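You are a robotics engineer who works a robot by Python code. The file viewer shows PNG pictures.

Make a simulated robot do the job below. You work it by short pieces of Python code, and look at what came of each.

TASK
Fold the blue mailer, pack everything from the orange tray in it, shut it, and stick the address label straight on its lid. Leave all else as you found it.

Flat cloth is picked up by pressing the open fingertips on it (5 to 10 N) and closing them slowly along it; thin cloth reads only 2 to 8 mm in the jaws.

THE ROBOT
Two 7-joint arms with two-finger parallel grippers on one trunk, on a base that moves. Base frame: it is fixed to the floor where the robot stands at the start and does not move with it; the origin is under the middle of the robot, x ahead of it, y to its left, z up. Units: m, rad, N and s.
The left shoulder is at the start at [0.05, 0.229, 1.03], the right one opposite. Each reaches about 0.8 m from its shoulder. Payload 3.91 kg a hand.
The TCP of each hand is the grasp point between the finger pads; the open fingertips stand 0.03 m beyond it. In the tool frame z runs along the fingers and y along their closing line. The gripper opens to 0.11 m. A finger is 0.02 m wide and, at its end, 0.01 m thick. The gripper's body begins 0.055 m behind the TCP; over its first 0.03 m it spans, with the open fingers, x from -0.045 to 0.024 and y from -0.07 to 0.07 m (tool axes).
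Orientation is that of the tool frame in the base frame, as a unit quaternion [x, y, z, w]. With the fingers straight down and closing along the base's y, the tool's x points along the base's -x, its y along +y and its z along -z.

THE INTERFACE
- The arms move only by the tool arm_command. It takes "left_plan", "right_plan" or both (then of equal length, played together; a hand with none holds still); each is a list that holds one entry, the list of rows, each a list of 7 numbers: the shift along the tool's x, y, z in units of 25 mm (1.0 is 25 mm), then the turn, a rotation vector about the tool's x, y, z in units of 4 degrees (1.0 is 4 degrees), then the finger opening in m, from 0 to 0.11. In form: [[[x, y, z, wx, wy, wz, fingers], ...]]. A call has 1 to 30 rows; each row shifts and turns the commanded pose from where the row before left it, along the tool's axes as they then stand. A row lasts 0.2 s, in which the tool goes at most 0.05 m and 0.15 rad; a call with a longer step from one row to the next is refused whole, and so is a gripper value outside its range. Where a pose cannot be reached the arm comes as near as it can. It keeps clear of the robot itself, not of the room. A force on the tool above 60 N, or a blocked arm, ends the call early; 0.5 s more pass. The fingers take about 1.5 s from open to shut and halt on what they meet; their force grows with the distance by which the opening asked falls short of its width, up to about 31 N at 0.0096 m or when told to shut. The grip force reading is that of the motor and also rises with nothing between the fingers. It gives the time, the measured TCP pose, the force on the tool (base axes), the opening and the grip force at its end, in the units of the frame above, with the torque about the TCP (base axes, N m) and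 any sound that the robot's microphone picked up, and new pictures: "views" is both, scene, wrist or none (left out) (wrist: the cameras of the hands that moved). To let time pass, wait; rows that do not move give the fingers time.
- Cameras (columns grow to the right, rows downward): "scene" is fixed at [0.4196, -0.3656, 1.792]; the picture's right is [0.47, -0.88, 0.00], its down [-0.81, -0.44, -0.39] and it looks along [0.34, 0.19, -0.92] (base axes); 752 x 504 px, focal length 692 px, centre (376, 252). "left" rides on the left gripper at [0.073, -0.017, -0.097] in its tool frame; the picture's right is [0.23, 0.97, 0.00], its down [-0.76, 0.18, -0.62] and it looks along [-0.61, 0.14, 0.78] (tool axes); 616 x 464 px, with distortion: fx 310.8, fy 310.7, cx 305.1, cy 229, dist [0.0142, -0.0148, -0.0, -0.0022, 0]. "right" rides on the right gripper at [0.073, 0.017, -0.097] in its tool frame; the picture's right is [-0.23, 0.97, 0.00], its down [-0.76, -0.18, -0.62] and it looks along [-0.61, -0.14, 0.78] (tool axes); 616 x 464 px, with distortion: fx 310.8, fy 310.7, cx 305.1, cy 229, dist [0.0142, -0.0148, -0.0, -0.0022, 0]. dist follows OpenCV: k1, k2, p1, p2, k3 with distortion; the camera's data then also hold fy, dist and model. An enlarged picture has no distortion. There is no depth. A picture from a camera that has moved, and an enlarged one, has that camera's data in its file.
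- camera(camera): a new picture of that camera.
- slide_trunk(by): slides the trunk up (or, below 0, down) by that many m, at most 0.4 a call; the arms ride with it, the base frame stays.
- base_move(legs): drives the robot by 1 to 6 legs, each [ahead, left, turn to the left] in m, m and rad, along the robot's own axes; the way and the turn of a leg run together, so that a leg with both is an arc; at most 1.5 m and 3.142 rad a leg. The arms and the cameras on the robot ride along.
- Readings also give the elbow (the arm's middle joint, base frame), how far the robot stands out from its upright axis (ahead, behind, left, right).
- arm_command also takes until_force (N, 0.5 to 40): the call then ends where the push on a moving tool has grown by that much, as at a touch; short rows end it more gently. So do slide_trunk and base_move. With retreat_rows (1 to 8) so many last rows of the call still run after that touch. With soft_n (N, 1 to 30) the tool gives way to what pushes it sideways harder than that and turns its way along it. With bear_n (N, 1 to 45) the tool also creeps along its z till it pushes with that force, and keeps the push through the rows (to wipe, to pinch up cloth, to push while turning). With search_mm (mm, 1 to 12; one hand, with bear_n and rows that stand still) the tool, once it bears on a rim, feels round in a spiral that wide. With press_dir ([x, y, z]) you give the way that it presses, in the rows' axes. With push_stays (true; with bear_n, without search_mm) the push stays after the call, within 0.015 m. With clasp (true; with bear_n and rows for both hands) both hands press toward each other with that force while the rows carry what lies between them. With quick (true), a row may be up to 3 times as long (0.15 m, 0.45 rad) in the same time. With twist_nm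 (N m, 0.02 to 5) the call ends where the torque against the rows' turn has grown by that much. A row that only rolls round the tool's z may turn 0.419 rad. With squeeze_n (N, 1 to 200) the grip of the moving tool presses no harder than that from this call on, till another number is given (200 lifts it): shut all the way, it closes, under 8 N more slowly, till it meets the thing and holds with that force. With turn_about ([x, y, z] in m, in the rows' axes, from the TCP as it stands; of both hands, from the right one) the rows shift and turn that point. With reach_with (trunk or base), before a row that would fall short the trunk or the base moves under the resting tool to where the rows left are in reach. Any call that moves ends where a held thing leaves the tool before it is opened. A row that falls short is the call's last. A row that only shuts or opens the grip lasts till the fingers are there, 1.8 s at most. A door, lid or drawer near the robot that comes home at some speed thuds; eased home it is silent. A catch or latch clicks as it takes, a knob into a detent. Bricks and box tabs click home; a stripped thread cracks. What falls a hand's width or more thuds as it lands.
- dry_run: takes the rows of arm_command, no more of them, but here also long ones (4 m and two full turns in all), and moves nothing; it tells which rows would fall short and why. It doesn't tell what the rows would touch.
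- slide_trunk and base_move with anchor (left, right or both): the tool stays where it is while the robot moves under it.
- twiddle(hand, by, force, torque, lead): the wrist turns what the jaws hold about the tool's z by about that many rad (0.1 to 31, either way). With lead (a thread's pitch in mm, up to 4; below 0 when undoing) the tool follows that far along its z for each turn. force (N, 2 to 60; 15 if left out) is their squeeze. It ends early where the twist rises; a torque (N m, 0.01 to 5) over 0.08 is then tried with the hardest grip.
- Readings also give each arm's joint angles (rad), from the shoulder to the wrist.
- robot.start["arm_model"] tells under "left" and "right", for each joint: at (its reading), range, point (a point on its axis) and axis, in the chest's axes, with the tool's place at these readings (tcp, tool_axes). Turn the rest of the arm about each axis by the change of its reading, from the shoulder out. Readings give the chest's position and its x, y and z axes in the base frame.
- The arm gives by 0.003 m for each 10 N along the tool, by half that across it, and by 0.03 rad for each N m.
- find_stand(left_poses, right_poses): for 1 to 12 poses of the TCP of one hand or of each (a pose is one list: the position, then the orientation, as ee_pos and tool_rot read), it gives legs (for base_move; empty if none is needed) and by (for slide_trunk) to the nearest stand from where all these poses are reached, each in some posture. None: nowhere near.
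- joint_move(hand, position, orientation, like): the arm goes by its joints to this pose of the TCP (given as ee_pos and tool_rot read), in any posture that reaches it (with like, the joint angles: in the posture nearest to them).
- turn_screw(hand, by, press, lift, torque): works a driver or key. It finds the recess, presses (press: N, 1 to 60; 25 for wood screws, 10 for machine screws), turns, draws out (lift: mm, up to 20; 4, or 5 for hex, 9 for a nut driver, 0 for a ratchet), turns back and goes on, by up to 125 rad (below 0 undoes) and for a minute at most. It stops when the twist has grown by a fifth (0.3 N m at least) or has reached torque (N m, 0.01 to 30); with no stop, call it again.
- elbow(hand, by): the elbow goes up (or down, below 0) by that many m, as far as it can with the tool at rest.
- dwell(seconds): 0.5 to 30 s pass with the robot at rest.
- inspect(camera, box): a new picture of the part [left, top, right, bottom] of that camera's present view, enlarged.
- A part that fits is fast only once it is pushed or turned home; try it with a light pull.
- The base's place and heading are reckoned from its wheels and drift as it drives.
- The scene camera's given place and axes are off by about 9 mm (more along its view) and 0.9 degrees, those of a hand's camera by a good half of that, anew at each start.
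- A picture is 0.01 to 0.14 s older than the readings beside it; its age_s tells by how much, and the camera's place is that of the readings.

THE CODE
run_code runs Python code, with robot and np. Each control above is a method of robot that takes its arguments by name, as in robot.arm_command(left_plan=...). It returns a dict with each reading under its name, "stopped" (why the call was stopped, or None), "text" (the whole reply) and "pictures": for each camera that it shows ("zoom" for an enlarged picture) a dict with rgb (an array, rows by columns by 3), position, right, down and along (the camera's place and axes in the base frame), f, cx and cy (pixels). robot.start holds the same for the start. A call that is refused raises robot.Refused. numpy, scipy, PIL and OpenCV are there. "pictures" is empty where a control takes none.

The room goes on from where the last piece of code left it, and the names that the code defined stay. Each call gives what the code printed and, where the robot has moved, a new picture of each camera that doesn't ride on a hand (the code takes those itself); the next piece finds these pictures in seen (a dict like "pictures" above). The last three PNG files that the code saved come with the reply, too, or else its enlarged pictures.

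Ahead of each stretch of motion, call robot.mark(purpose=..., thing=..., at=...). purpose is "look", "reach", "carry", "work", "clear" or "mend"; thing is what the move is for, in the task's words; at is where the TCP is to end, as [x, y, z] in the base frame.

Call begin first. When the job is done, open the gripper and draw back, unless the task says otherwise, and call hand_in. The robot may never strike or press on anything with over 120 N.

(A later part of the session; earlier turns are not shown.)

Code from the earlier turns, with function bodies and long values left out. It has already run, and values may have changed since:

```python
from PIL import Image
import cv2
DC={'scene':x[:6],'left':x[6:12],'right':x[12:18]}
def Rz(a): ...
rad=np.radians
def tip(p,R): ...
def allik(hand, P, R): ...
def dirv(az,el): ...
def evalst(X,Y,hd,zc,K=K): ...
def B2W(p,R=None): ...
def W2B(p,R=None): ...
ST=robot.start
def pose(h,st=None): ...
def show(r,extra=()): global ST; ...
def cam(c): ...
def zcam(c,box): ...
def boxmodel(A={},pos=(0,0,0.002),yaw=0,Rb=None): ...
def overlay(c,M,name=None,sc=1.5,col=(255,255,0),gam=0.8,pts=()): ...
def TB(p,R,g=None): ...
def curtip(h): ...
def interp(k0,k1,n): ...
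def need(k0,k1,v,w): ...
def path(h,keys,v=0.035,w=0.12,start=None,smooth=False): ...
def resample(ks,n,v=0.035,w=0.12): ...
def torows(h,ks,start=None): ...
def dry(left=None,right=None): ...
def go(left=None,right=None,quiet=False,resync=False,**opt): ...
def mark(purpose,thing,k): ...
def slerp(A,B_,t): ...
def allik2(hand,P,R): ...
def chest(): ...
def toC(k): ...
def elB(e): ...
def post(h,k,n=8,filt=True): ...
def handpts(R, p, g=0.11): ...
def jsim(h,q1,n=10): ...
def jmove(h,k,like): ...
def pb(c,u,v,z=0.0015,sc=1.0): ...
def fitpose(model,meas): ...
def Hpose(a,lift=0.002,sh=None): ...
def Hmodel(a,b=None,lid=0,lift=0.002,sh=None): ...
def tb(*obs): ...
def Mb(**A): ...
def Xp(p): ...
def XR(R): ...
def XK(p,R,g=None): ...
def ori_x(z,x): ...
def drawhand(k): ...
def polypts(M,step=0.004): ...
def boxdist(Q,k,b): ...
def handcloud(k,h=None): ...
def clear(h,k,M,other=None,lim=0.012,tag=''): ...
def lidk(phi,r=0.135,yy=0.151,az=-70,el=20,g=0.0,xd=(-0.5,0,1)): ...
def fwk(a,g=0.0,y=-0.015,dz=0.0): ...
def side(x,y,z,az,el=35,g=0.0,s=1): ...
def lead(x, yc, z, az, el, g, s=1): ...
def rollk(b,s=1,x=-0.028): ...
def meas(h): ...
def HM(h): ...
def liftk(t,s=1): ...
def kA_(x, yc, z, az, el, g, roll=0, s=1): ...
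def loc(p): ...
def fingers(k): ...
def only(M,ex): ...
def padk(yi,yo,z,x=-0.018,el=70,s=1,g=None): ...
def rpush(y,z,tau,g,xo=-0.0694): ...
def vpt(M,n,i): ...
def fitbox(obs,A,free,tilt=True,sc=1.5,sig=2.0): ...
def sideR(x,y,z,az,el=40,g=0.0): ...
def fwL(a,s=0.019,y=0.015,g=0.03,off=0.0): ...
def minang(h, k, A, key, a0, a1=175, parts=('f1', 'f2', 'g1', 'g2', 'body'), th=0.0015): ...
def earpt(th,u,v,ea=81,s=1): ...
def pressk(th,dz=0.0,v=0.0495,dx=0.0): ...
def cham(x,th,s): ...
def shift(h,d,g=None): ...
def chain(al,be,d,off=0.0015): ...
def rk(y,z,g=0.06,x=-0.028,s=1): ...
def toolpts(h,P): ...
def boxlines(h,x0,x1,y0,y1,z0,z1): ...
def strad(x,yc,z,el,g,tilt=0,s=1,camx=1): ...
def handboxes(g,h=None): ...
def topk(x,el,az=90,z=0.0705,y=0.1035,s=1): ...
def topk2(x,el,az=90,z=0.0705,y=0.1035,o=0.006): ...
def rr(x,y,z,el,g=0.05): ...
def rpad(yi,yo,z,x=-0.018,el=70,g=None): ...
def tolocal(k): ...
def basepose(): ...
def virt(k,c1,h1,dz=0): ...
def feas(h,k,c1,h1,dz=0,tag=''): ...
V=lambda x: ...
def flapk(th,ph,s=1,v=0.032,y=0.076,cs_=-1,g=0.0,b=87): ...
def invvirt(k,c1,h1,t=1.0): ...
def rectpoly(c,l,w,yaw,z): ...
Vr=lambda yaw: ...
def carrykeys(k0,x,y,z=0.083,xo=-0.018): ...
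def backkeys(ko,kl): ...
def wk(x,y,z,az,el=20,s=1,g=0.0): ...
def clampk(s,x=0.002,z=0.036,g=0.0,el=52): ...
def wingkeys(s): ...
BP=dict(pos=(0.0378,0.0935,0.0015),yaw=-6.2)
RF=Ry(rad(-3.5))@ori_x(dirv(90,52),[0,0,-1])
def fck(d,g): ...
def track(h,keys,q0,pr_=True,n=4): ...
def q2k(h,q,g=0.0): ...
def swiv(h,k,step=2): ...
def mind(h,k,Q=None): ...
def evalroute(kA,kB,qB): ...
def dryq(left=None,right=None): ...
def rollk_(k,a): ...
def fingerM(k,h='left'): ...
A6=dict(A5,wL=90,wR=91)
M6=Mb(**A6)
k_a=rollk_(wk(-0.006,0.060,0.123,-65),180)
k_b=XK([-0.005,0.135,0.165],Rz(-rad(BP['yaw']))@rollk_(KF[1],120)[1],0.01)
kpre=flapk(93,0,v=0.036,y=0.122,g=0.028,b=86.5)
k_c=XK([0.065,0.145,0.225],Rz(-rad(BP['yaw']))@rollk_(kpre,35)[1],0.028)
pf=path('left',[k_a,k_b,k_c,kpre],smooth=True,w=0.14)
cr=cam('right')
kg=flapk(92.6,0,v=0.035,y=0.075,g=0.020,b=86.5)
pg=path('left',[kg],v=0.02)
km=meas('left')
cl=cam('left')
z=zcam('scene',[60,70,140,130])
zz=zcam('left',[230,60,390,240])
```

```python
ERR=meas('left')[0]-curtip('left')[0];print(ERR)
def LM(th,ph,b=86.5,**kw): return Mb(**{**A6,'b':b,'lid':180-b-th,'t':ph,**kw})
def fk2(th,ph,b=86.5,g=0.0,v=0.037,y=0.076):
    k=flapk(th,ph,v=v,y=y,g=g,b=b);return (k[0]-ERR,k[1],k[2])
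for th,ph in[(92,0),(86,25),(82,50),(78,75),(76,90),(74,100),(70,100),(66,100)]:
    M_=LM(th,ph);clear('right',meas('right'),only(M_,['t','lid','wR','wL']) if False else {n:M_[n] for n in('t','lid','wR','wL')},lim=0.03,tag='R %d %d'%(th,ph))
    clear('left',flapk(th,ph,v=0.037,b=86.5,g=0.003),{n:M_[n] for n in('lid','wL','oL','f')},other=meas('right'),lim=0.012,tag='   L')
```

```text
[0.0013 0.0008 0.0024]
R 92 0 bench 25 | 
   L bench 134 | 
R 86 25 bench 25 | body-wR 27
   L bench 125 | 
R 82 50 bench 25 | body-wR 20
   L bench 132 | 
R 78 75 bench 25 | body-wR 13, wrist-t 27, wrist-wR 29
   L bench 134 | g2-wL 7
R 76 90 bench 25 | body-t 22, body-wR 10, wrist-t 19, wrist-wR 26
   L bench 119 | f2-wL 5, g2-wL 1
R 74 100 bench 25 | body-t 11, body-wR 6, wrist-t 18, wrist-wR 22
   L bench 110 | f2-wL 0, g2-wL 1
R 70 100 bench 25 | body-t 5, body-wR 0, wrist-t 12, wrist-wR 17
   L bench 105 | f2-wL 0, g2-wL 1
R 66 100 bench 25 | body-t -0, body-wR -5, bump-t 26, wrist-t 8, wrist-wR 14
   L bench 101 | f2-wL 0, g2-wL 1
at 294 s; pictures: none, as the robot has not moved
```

```python
def arc(pts,n):
    pts=np.array(pts,float);s=np.r_[0,np.cumsum(np.abs(np.diff(pts[:,0]-pts[:,1])))];t=np.linspace(0,s[-1],n+1)[1:]
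    return [fk2(*[np.interp(a,s,pts[:,j]) for j in range(pts.shape[1])]) for a in t]
pa=arc([(92,0),(84,22),(80,50),(78,80)],16)
print(dryq(left=pa))
mark('work','blue mailer tuck flap',pa[-1])
r=go(left=pa,until_force=12)
km=meas('left');print(loc(km[0]),loc(flapk(78,80,v=0.037,b=86.5)[0]),ST['left_joint angles'])
Mx=LM(78,80)
cl=cam('left');overlay(cl,Mx,'l0.png',sc=1.6,gam=0.7)
z=zcam('scene',[20,80,300,300]);overlay(z,Mx,'s1.png',sc=1.5,gam=0.7)
```

```text
every row is in reach
t 298.4 stopped: None
  left tipB [0.0537 0.1691 0.1899] z [-0.11 -0.99  0.  ] y [-0.04  0.01  1.  ] F_B [-0.8  4.   4.4] T_B [0.12 0.02 0.03] w 0.002 gf 30.8
  right tipB [-0.0312  0.079   0.031 ] z [ 0.12  0.6  -0.79] y [-0.99  0.11 -0.07] F_B [-1.1 -2.3  8. ] T_B [-0.05  0.05 -0.18] w 0.0029 gf 30.9
  | left joints allow a turn about the tool's z of: [3.316, -4.014]
  lag left [0.0026 0.0015 0.0033] 0.007
[0.0077 0.0768 0.1899] [0.0065 0.076  0.1888] [1.176, 1.258, -1.782, 1.857, 0.274, 0.803, -0.801]
at 298 s; pictures: scene, l0.png, s1.png
```

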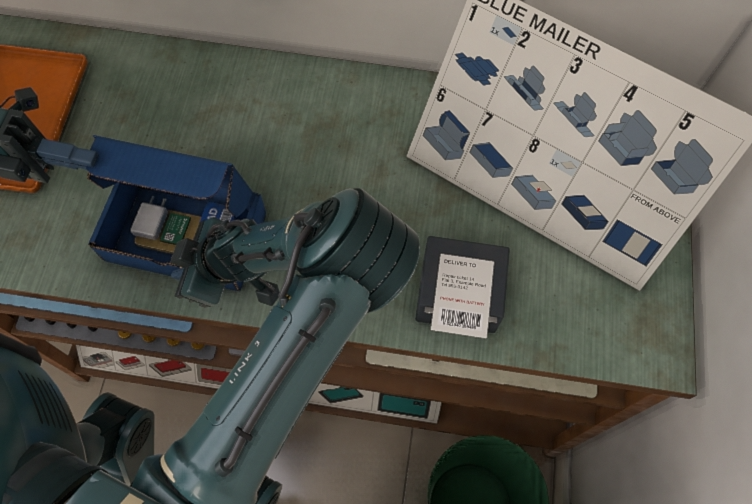

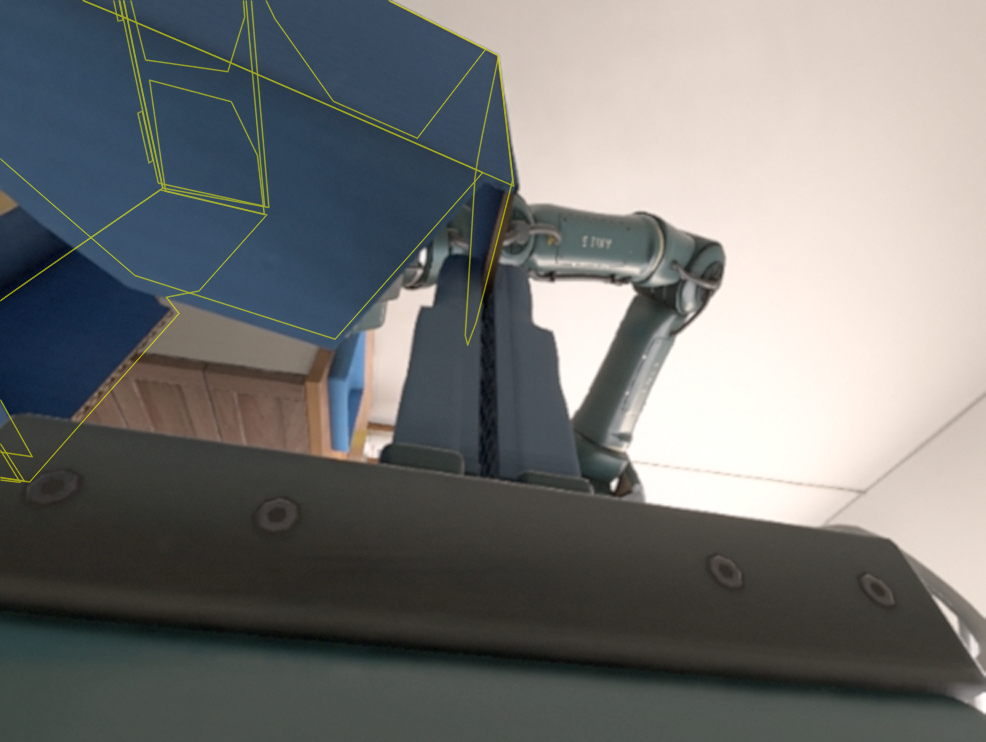

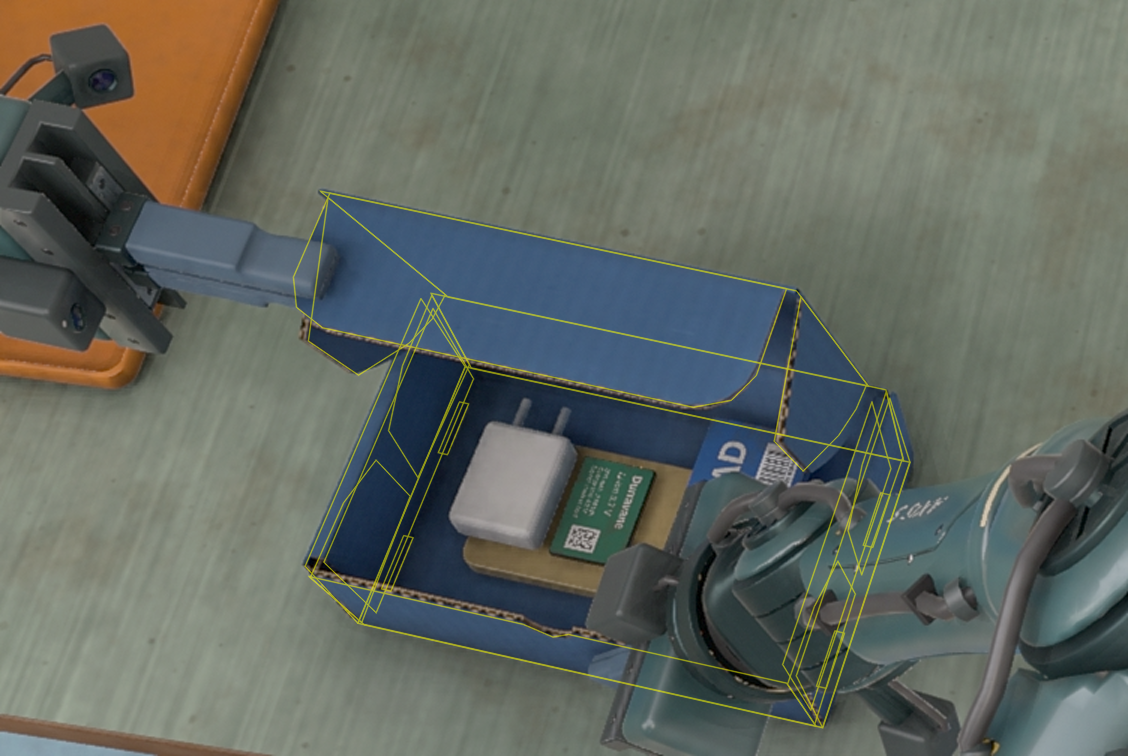

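```python
kw_=XK([-0.05,-0.135,0.14],RF,0.0)
kro=curtip('right');kro=(kro[0],kro[1],0.022)
k1_=fck(0.052,0.022);k1_=(k1_[0]+Rz(rad(BP['yaw']))@np.array([-0.002,0,0]),k1_[1],0.022)
prr=path('right',[k1_,XK([-0.074,-0.09,0.11],RF,0.012),kw_],start=kro,smooth=True,v=0.03);print(len(prr),dryq(right=prr))
for i,k in enumerate(prr): clear('right',k,Mx,other=meas('left'),lim=0.015,tag=str(i)+str(loc(k[0]).round(3)))
for th in (70,55,40,25): clear('right',kw_,LM(th,100),lim=0.04,tag='wait %d'%th)
_=track('right',prr+[XK([-0.027,-0.02,0.108],RF,0),XK([-0.035,-0.02,0.064],RF,0)],ST['right_joint angles'])
```

```text
6 every row is in reach
0[-0.071 -0.036  0.052] bench 46 | f1-f 12, f2-f 10, g1-f 12, g2-f 10, body-wR 15
1[-0.073 -0.053  0.074] bench 67 | f1-f 13, f2-f 10
2[-0.074 -0.072  0.093] bench 87 | 
3[-0.07  -0.093  0.111] bench 105 | 
4[-0.061 -0.114  0.126] bench 120 | 
5[-0.05  -0.135  0.14 ] bench 134 | 
wait 70 bench 134 | f2-wR 40
wait 55 bench 134 | f1-t 40, f2-t 36, f2-wR 38
wait 40 bench 134 | f1-lid 37, f1-t 39, f2-lid 32, f2-t 36, f2-wR 35
wait 25 bench 134 | 
[-0.071 -0.036  0.052] [ 1.88  0.2  -2.56  1.87  0.26  0.18  1.1 ] m0.01 err0.000 elbow [-0.16 -0.22  0.47]
[-0.073 -0.053  0.074] [ 1.95  0.26 -2.57  1.92  0.15  0.21  1.19] m0.00 err0.000 elbow [-0.17 -0.23  0.49]
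[-0.074 -0.072  0.093] [ 2.    0.34 -2.57  1.95 -0.01  0.26  1.33] m0.00 err0.000 elbow [-0.19 -0.25  0.5 ]
[-0.07  -0.093  0.111] [ 2.05  0.42 -2.57  1.96 -0.12  0.33  1.42] m0.00 err0.000 elbow [-0.21 -0.26  0.51]
[-0.061 -0.114  0.126] [ 2.08  0.48 -2.57  1.93 -0.18  0.42  1.45] m0.00 err0.000 elbow [-0.23 -0.28  0.51]
[-0.05  -0.135  0.14 ] [ 2.11  0.52 -2.57  1.89 -0.21  0.51  1.46] m0.00 err0.000 elbow [-0.24 -0.29  0.52]
[-0.027 -0.02   0.108] [ 1.96  0.2  -2.44  1.77 -0.13  0.34  1.58] m0.12 err0.000 elbow [-0.16 -0.21  0.49]
[-0.035 -0.02   0.064] [ 1.85  0.19 -2.46  1.74 -0.16  0.27  1.53] m0.11 err0.000 elbow [-0.15 -0.21  0.46]
at 298 s; pictures: scene
```

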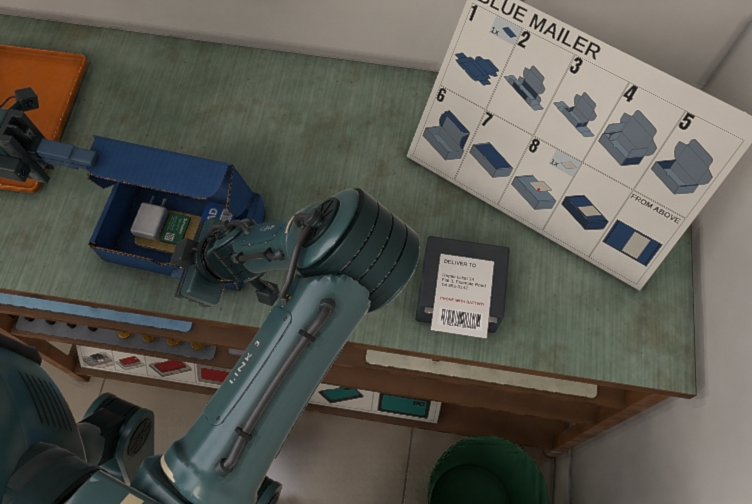

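```python
mark('clear','blue mailer front wall',kw_)
r=go(right=[kro]+prr)
print(loc(meas('left')[0]),loc(meas('right')[0]),ST['right_joint angles'])
cr=cam('right');overlay(cr,Mx,'r0.png',sc=1.6,gam=0.7)
z=zcam('scene',[20,80,300,300]);overlay(z,Mx,'s1.png',sc=1.5,gam=0.7)
```

```text
t 300.9 stopped: None
  left tipB [0.0537 0.1678 0.1889] z [-0.11 -0.99  0.  ] y [-0.04  0.01  1.  ] F_B [-1.3  3.   4. ] T_B [ 0.12 -0.   -0.01] w 0.002 gf 31.8
  right tipB [-0.0253 -0.0358  0.1391] z [ 0.11  0.6  -0.79] y [-0.99  0.1  -0.06] F_B [ 0.7  0.4 -0.6] T_B [0.   0.   0.03] w 0.0 gf 24.3
  | right joints allow a turn about the tool's z of: [1.396, -5.236]
[0.0077 0.0756 0.1889] [-0.0487 -0.1353  0.1391] [2.098, 0.536, -2.546, 1.892, -0.264, 0.51, 1.501]
at 301 s; pictures: scene, r0.png, s1.png
```

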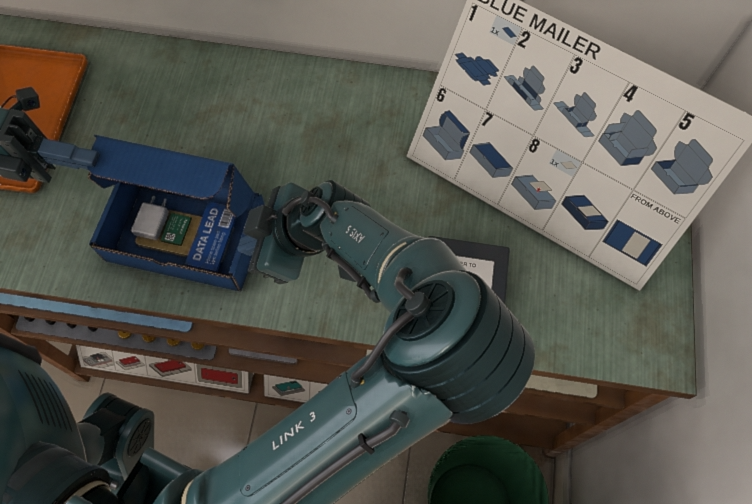

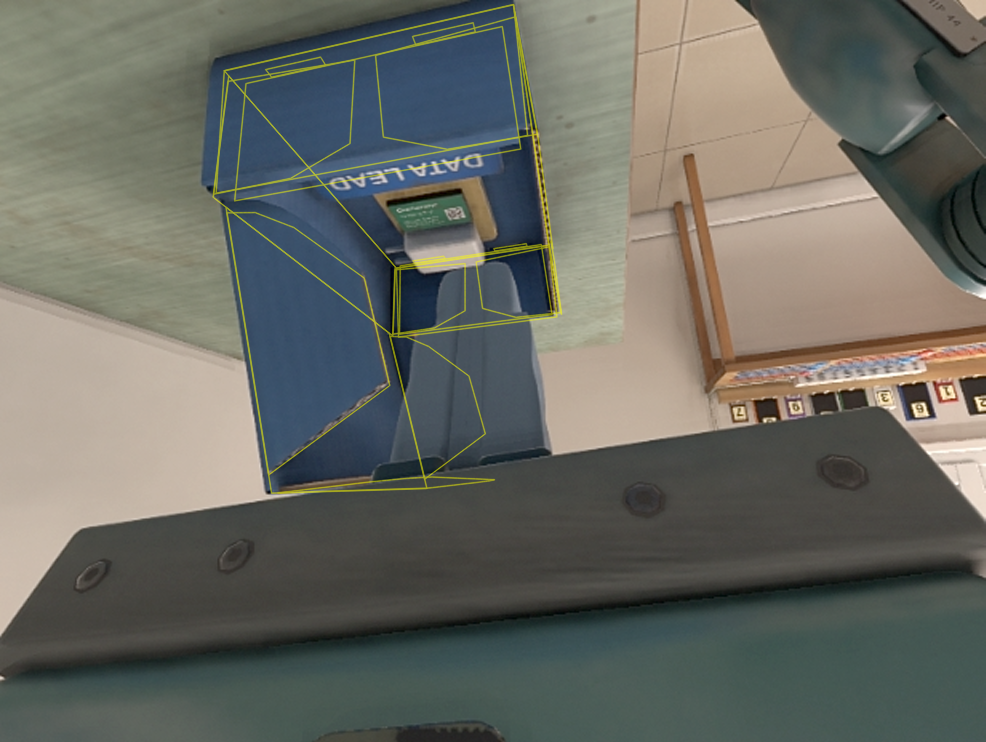

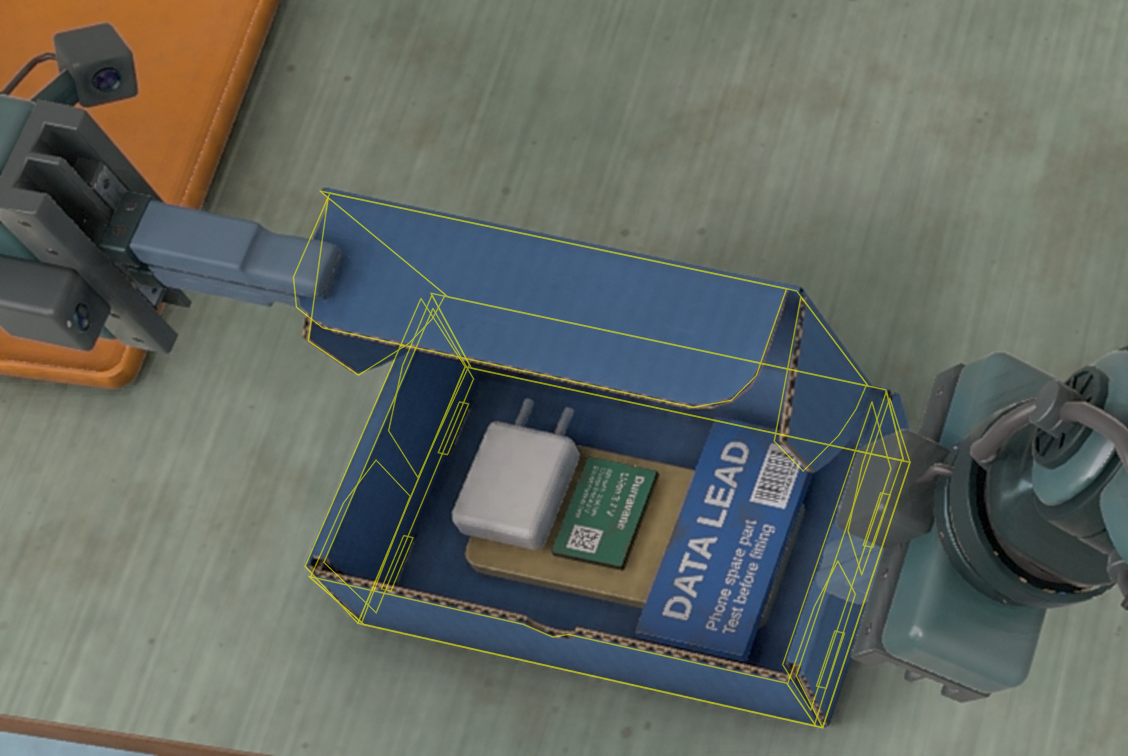

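```python
pa=arc([(78,80),(72,94),(58,98)],8)
mark('work','blue mailer lid',fk2(23,99))
r=go(left=pa,until_force=10)
km=meas('left');print(loc(km[0]),loc(flapk(58,98,v=0.037,b=86.5)[0]))
Mx=LM(58,98)
cl=cam('left');overlay(cl,Mx,'l0.png',sc=1.6,gam=0.7)
cr=cam('right');overlay(cr,Mx,'r0.png',sc=1.6,gam=0.7)
z=zcam('scene',[50,110,290,300]);overlay(z,Mx,'s1.png',sc=1.5,gam=0.7)
```

```text
t 303.5 stopped: None
  left tipB [0.0194 0.1708 0.1503] z [-0.11 -0.99  0.  ] y [-0.64  0.07  0.76] F_B [-2.1  0.8  3.5] T_B [0.12 0.02 0.02] w 0.002 gf 31.7
  right tipB [-0.0253 -0.0354  0.1389] z [ 0.11  0.6  -0.79] y [-0.99  0.1  -0.06] F_B [0.  0.3 0.7] T_B [-0.01 -0.04  0.01] w 0.0 gf 24.1
  | left joints allow a turn about the tool's z of: [2.443, -4.887]
  lag left [ 0.0009 -0.0003  0.0031] 0.006
[-0.0266  0.0748  0.1503] [-0.0264  0.076   0.1495]
at 304 s; pictures: scene, l0.png, r0.png, s1.png
```

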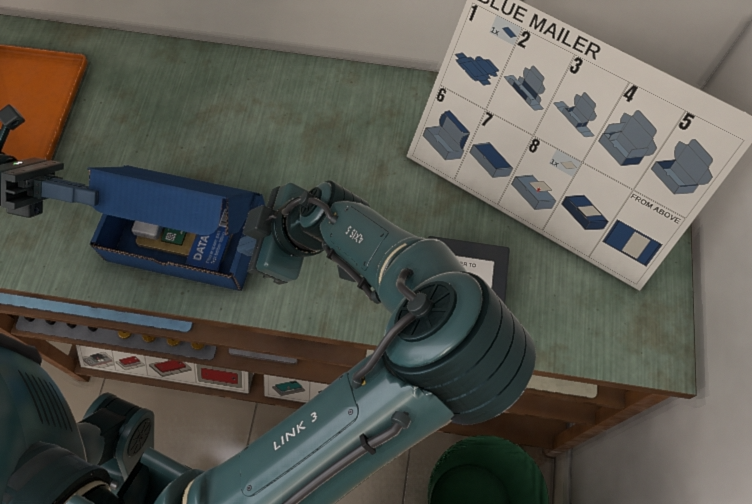

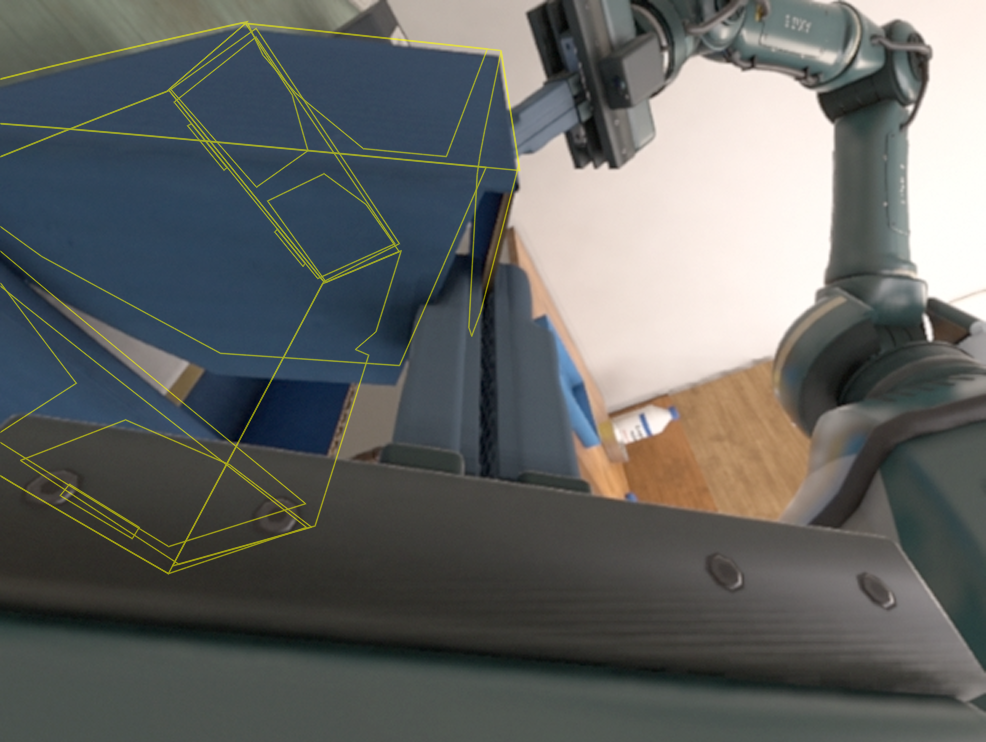

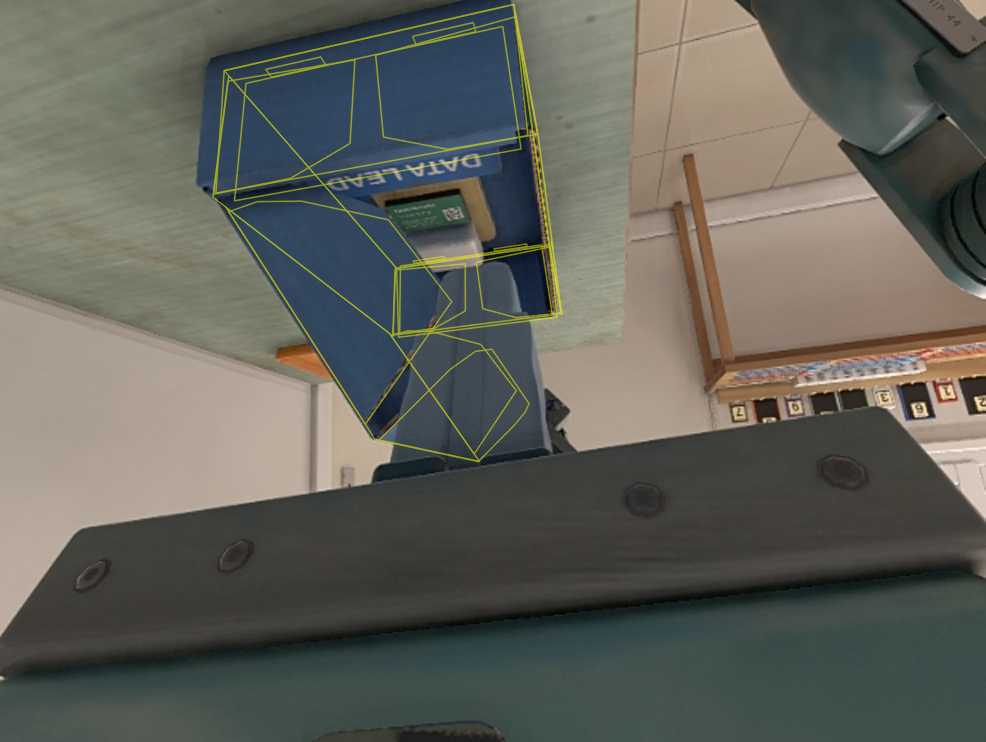

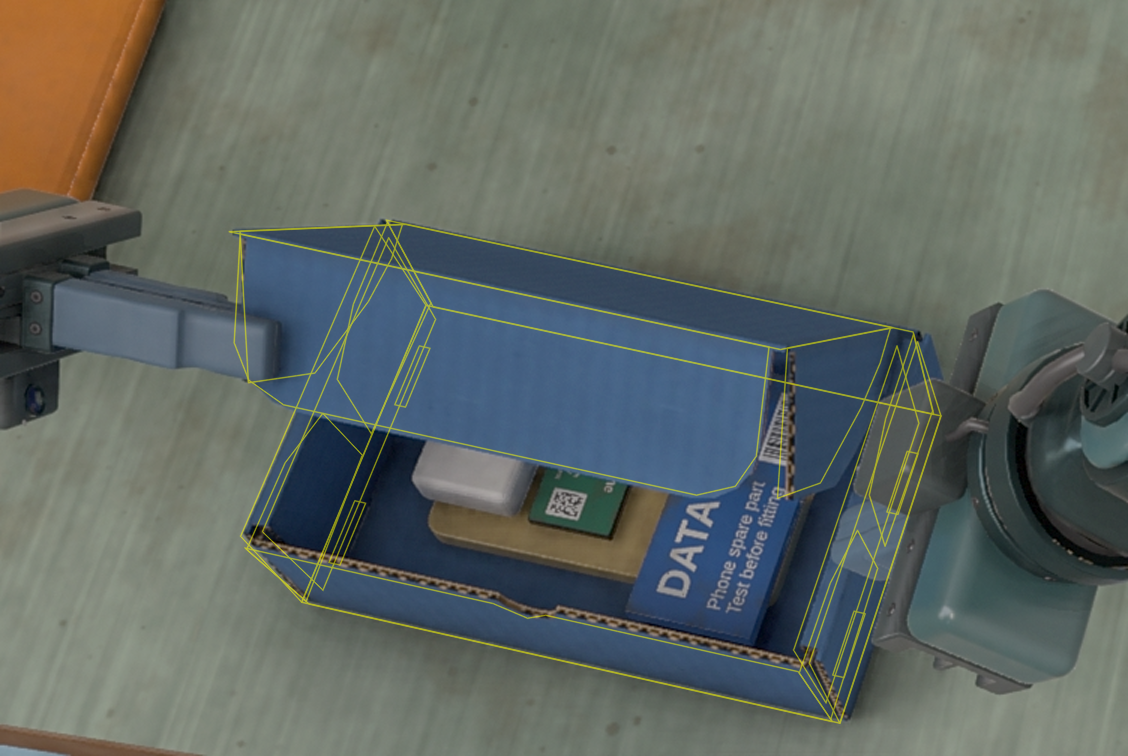

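```python
km=meas('left');C=Mx['t'][1];print('model crease end in tool frame',(C-km[0])@km[1])
for n in ('left','right'):
    c_=cam(n);k_=meas(n);print(n,(W2B(c_['position'])-(k_[0]-0.03*k_[1][:,2]))@k_[1],c_.get('age_s'))
z=zcam('scene',[205,175,275,255]);Image.fromarray(np.clip(255*(z['rgb']/255.)**0.55,0,255).astype(np.uint8)).save('s1.png')
zz=zcam('left',[0,60,330,330]);overlay(zz,{n:Mx[n] for n in('wL','oL','iL','f','t')},'l0.png',sc=1.5,gam=0.5)
zr=zcam('right',[110,70,310,290]);overlay(zr,{n:Mx[n] for n in('wR','oR','iR')},'r0.png',sc=1.5,gam=0.5)
```

```text
model crease end in tool frame [ 0.0367 -0.001  -0.0181]
left [ 0.0671 -0.0147 -0.0979] 0.108
right [ 0.0738  0.0208 -0.1   ] 0.127
at 304 s; pictures: s1.png, l0.png, r0.png
```

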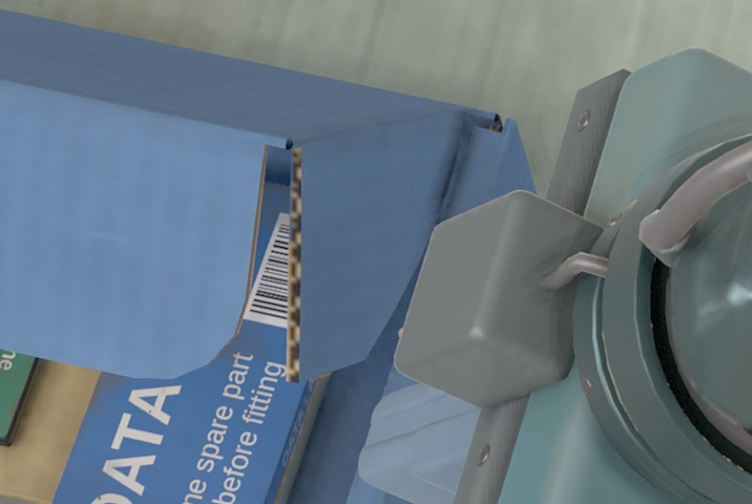

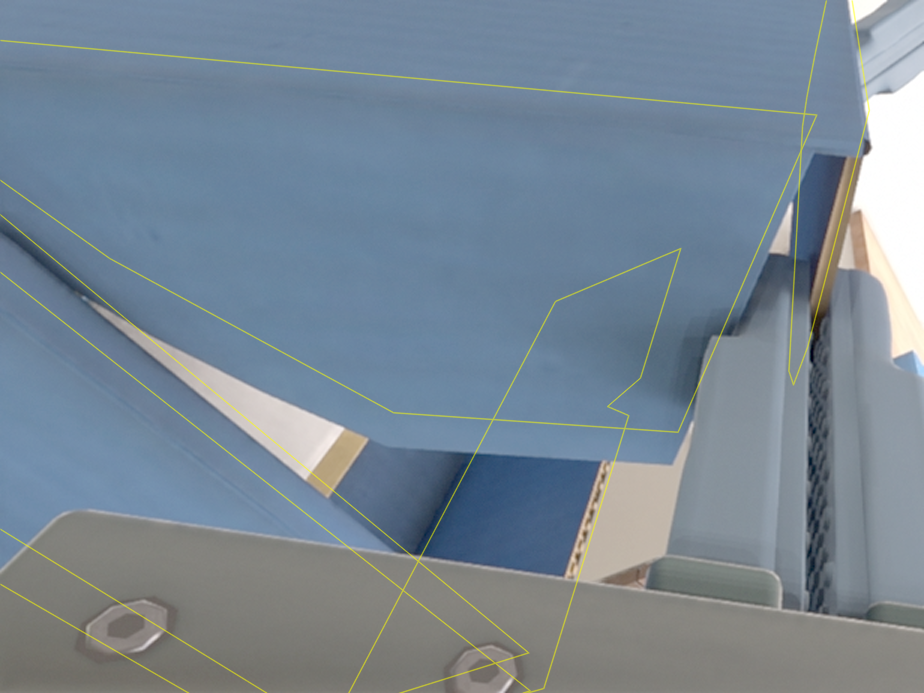

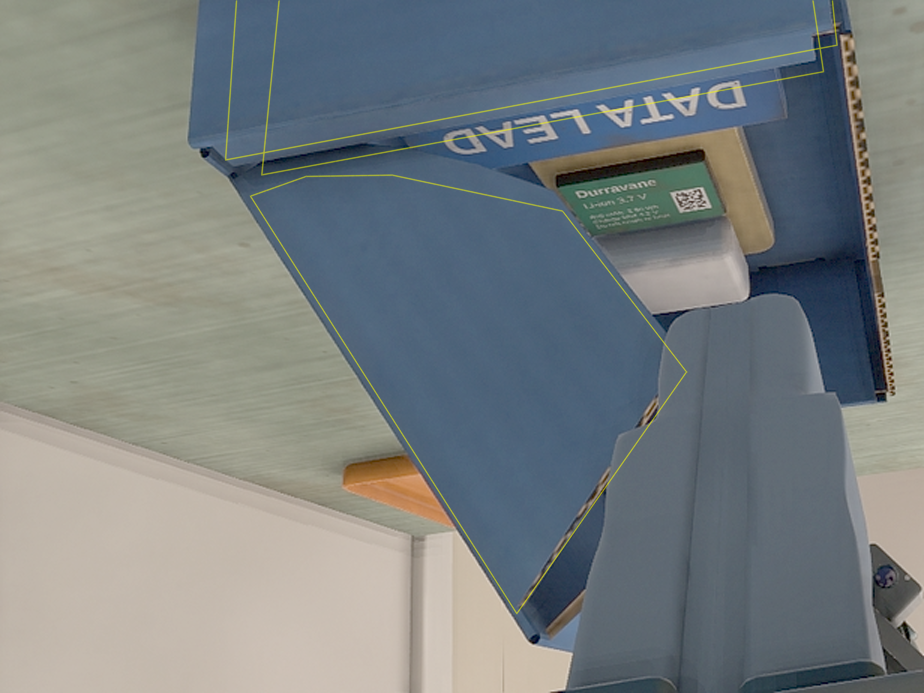

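```python
r_=robot.camera(camera='left');print([k for k in r_ if k!='pictures']);print(r_['text'][:600])
p_=r_['pictures']['left'];Mc=np.array([p_['right'],p_['down'],p_['along']]).T
Ct={'left':np.array([[0.23,0.97,0],[-0.76,0.18,-0.62],[-0.61,0.14,0.78]]).T,'right':np.array([[-0.23,0.97,0],[-0.76,-0.18,-0.62],[-0.61,-0.14,0.78]]).T}
P_,R_=pose('left');print((np.array(p_['position'])-P_)@R_, (R_.T@Mc).T.round(3))
```

```text
['stopped', 'text', 'taken']
taken
[ 0.0705 -0.0177 -0.0987] [[ 0.228  0.974 -0.001]
 [-0.76   0.178 -0.625]
 [-0.608  0.143  0.781]]
at 304 s; pictures: none, as the robot has not moved
```

```python
CtL=R_.T@Mc;U_,_,V_=np.linalg.svd(np.array([[0.228,0.974,0],[-0.760,0.178,-0.625],[-0.608,0.143,0.781]]).T);CtL=U_@V_
U_,_,V_=np.linalg.svd(np.array([[-0.228,0.974,0],[-0.760,-0.178,-0.625],[-0.608,-0.143,0.781]]).T);CtR=U_@V_
def live(h):
    p_=robot.camera(camera=h)['pictures'][h];Mc=np.array([p_['right'],p_['down'],p_['along']]).T;U_,_,V_=np.linalg.svd(Mc);R=U_@V_@(CtL if h=='left' else CtR).T
    P=np.array(p_['position'])-R@np.array([0.073,-0.017 if h=='left' else 0.017,-0.097]);p,RR=W2B(P,R);return (p+0.03*RR[:,2],RR,ST[h+'_gripper_width'])
print(loc(live('left')[0]),loc(live('right')[0]),loc(meas('right')[0]))
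ERR=np.array([0.0003,0.001,0.0018])
pa=arc([(57,98),(33,99)],6)
r=go(left=pa,until_force=8)
km=live('left');print(loc(km[0]),loc(flapk(33,99,v=0.037,b=86.5)[0]))
Mx=LM(33,99)
cl=cam('left');overlay(cl,Mx,'l0.png',sc=1.6,gam=0.6)
cr=cam('right');overlay(cr,Mx,'r0.png',sc=1.6,gam=0.6)
z=zcam('scene',[60,140,290,310]);overlay(z,Mx,'s1.png',sc=1.5,gam=0.6)
```

```text
[-0.0282  0.0765  0.1482] [-0.0505 -0.1336  0.139 ] [-0.0488 -0.135   0.1389]
t 306.1 stopped: None
  left tipB [-0.0049  0.1726  0.0992] z [-0.1  -0.99 -0.  ] y [-0.91  0.1   0.41] F_B [-0.8 -0.3  1.5] T_B [0.15 0.07 0.02] w 0.0016 gf 31.2
  right tipB [-0.0251 -0.0355  0.1388] z [ 0.11  0.6  -0.79] y [-0.99  0.1  -0.06] F_B [ 0.7 -0.6  0.2] T_B [0.02 0.   0.01] w 0.0 gf 23.6
  | left joints allow a turn about the tool's z of: [1.92, -5.585]
  lag left [ 0.0019 -0.0011  0.0007] 0.005
[-0.0522  0.0754  0.0991] [-0.0529  0.076   0.1003]
at 306 s; pictures: scene, l0.png, r0.png, s1.png
```

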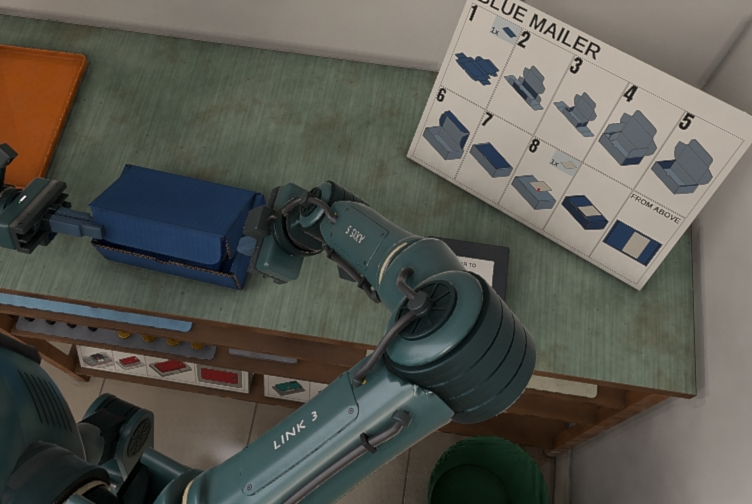

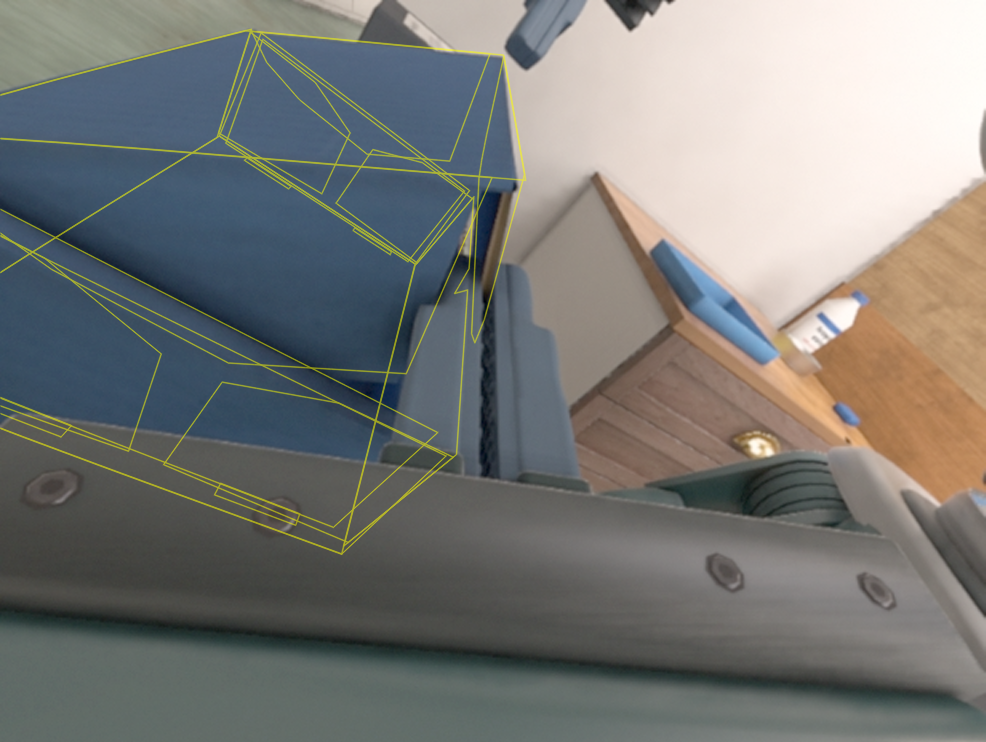

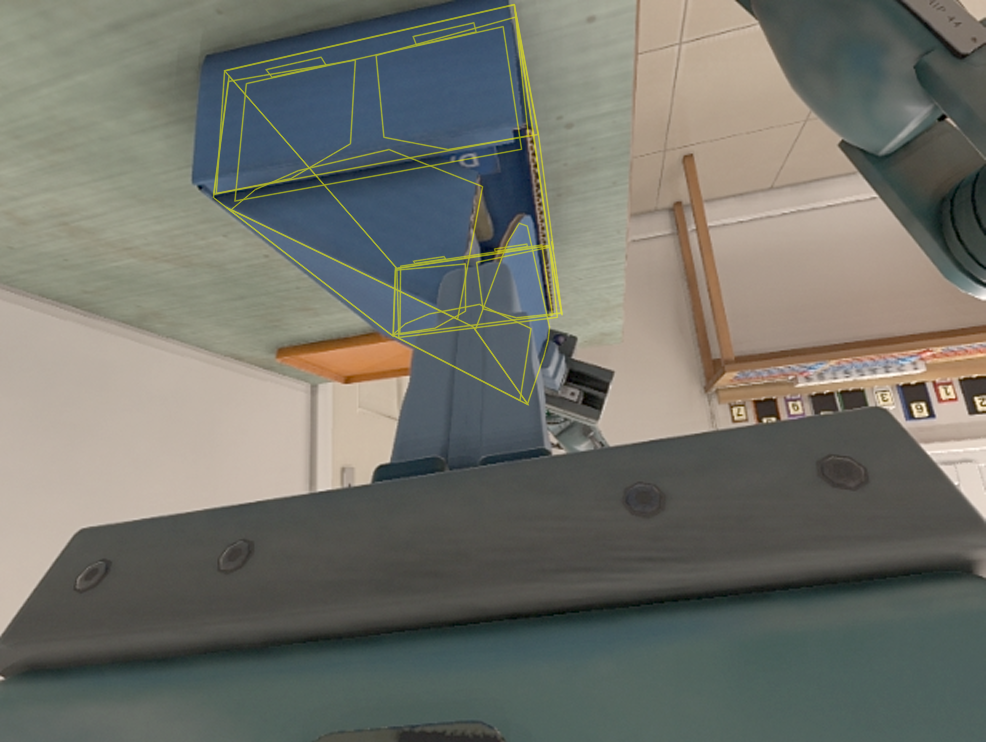

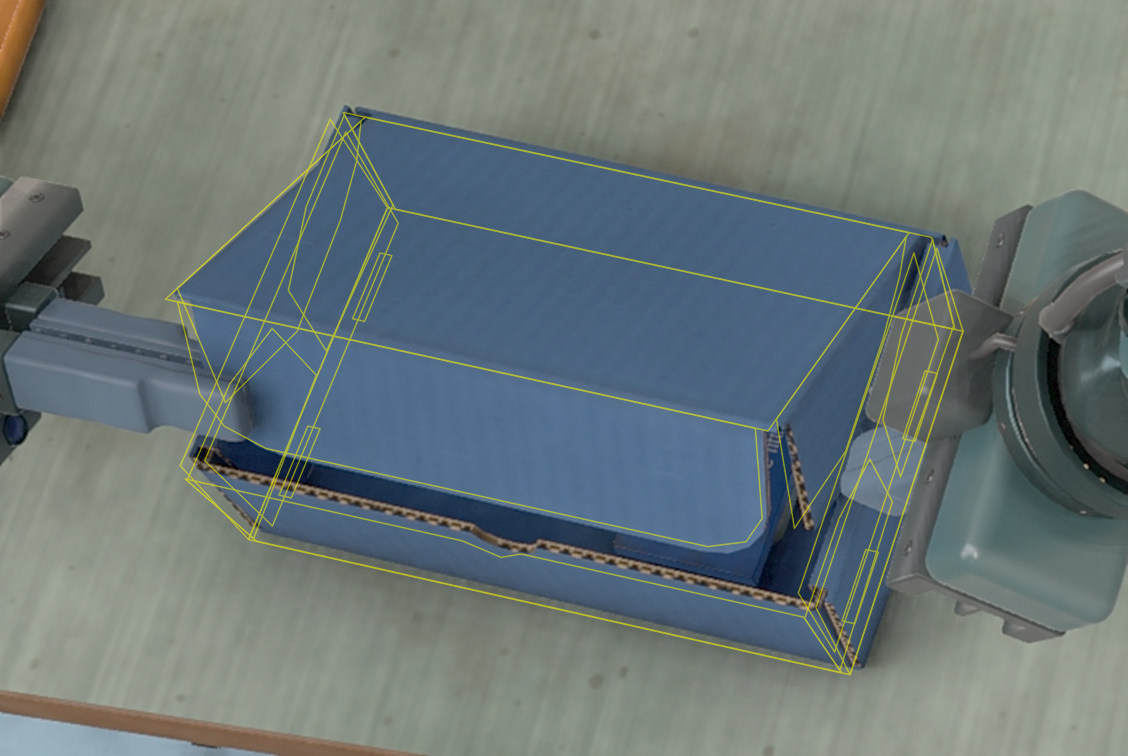

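```python
zr=zcam('right',[270,70,380,210]);Image.fromarray(cv2.resize(np.clip(255*(zr['rgb']/255.)**0.55,0,255).astype(np.uint8),None,fx=1.5,fy=1.5,interpolation=cv2.INTER_CUBIC)).save('r0.png')
zs=zcam('scene',[160,225,260,295]);Image.fromarray(cv2.resize(np.clip(255*(zs['rgb']/255.)**0.55,0,255).astype(np.uint8),None,fx=1.5,fy=1.5,interpolation=cv2.INTER_CUBIC)).save('s1.png')
zs2=zcam('scene',[75,190,175,280]);Image.fromarray(cv2.resize(np.clip(255*(zs2['rgb']/255.)**0.55,0,255).astype(np.uint8),None,fx=1.5,fy=1.5,interpolation=cv2.INTER_CUBIC)).save('s2.png')
print(zr['rgb'].shape,zs['rgb'].shape,zs2['rgb'].shape,loc(W2B(zr['position'])),loc(W2B(zs['position'])))
```

```text
(462, 616, 3) (504, 752, 3) (504, 752, 3) [-0.0725 -0.273   0.1949] [-0.3676 -0.3803  0.9849]
at 306 s; pictures: r0.png, s1.png, s2.png
```

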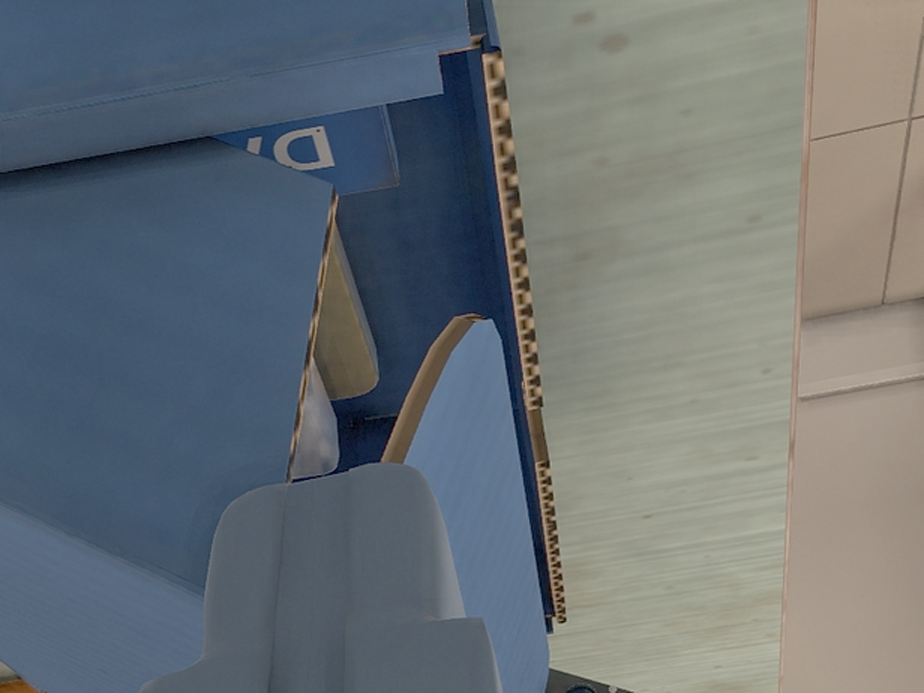

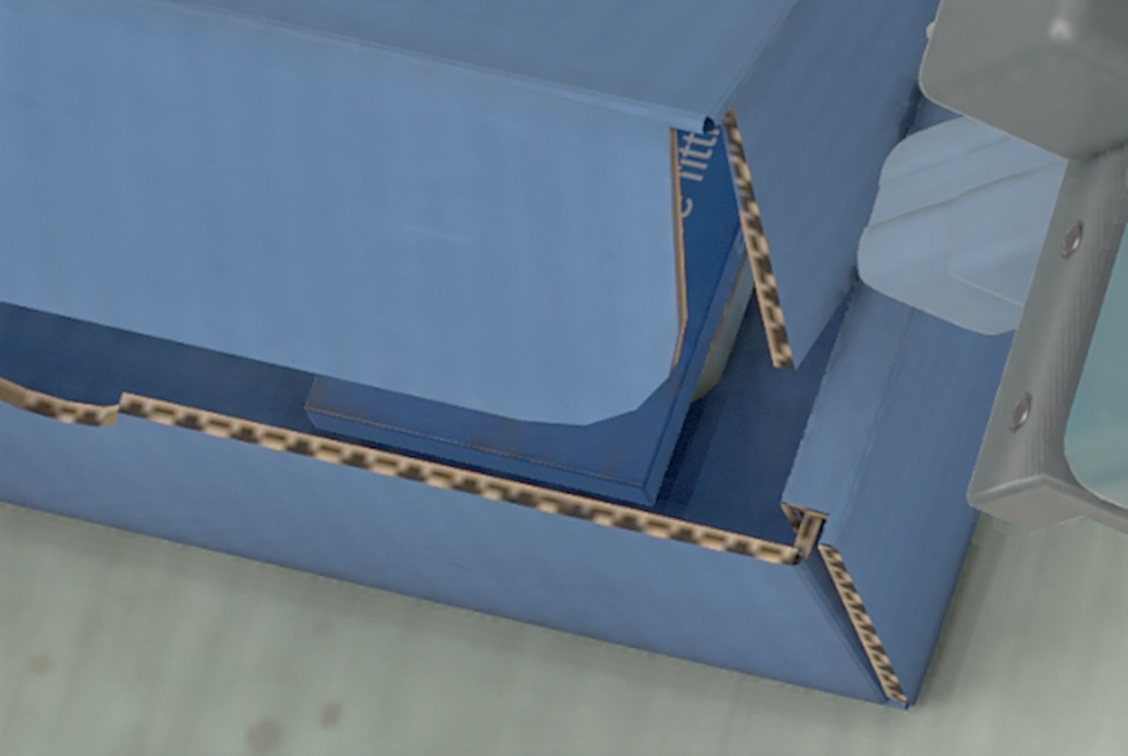

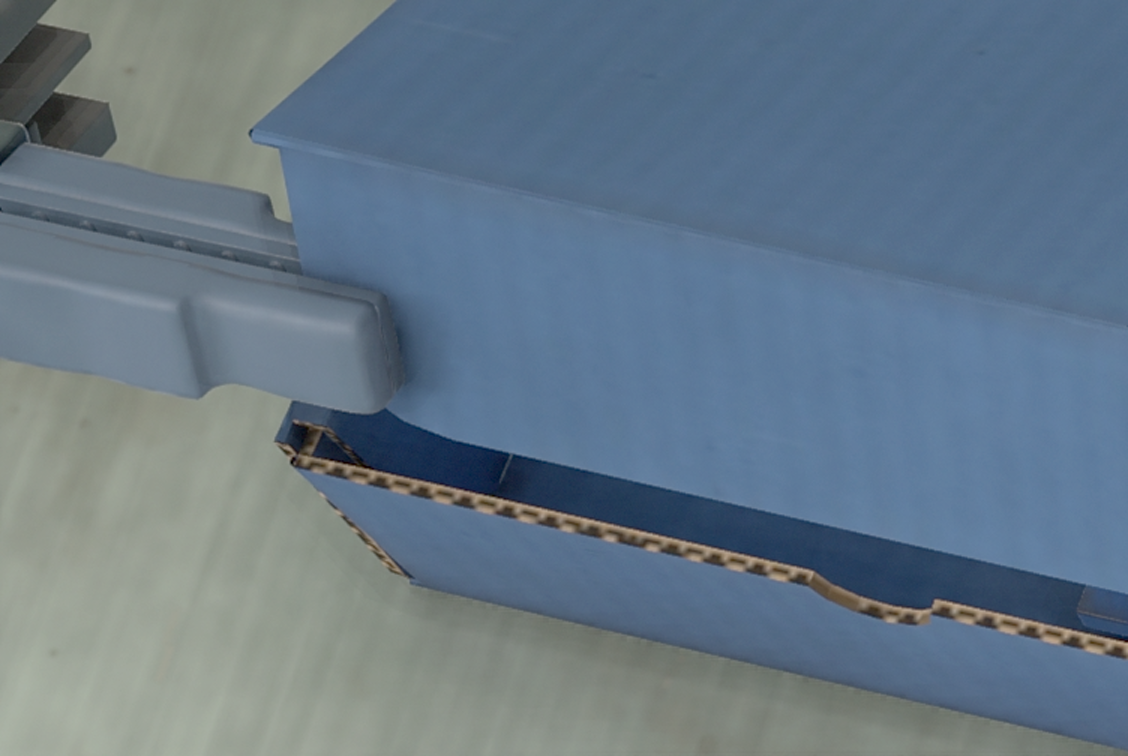

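```python
print('wall inner (R cam)',[loc(pb(zr,u,v,0.064,1.5)).round(4) for u,v in[(484,55),(527,400),(553,622)]])
for zz_ in(0.076,0.080,0.084):
    print(zz_,'flap outer tip (R cam)',[loc(pb(zr,u,v,zz_,1.5)).round(4) for u,v in[(499,335),(521,465),(547,640)]],' scene',[loc(pb(zs,u,v,zz_,1.5)).round(4) for u,v in[(0,302),(525,421)]],[loc(pb(zs2,u,v,zz_,1.5)).round(4) for u,v in[(460,442)]])
print('wall inner (scene)',[loc(pb(zs,u,v,0.064,1.5)).round(4) for u,v in[(122,394),(797,547)]],[loc(pb(zs2,u,v,0.064,1.5)).round(4) for u,v in[(302,457)]])
print('model tip',loc(Mx['t'][4]),loc(Mx['t'][5]))
```

```text
wall inner (R cam) [array([-0.0666, -0.1103,  0.064 ]), array([-0.0645, -0.0204,  0.064 ]), array([-0.0614,  0.0991,  0.064 ])]
0.076 flap outer tip (R cam) [array([-0.0628, -0.0652,  0.076 ]), array([-0.0622, -0.0199,  0.076 ]), array([-0.0602,  0.0772,  0.076 ])]  scene [array([-0.0599,  0.0015,  0.076 ]), array([-0.0603, -0.0711,  0.076 ])] [array([-0.0595,  0.0698,  0.076 ])]
0.08 flap outer tip (R cam) [array([-0.0631, -0.0721,  0.08  ]), array([-0.0626, -0.0284,  0.08  ]), array([-0.0606,  0.0654,  0.08  ])]  scene [array([-0.0613, -0.0002,  0.08  ]), array([-0.0616, -0.0724,  0.08  ])] [array([-0.0608,  0.0678,  0.08  ])]
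0.084 flap outer tip (R cam) [array([-0.0635, -0.0791,  0.084 ]), array([-0.0629, -0.0369,  0.084 ]), array([-0.061 ,  0.0536,  0.084 ])]  scene [array([-0.0627, -0.0019,  0.084 ]), array([-0.063 , -0.0738,  0.084 ])] [array([-0.0622,  0.0658,  0.084 ])]
wall inner (scene) [array([-0.0647, -0.0138,  0.064 ]), array([-0.0651, -0.1075,  0.064 ])] [array([-0.0643,  0.1011,  0.064 ])]
model tip [-0.0607  0.074   0.083 ] [-0.0607 -0.074   0.083 ]
at 306 s; pictures: none, as the robot has not moved
```

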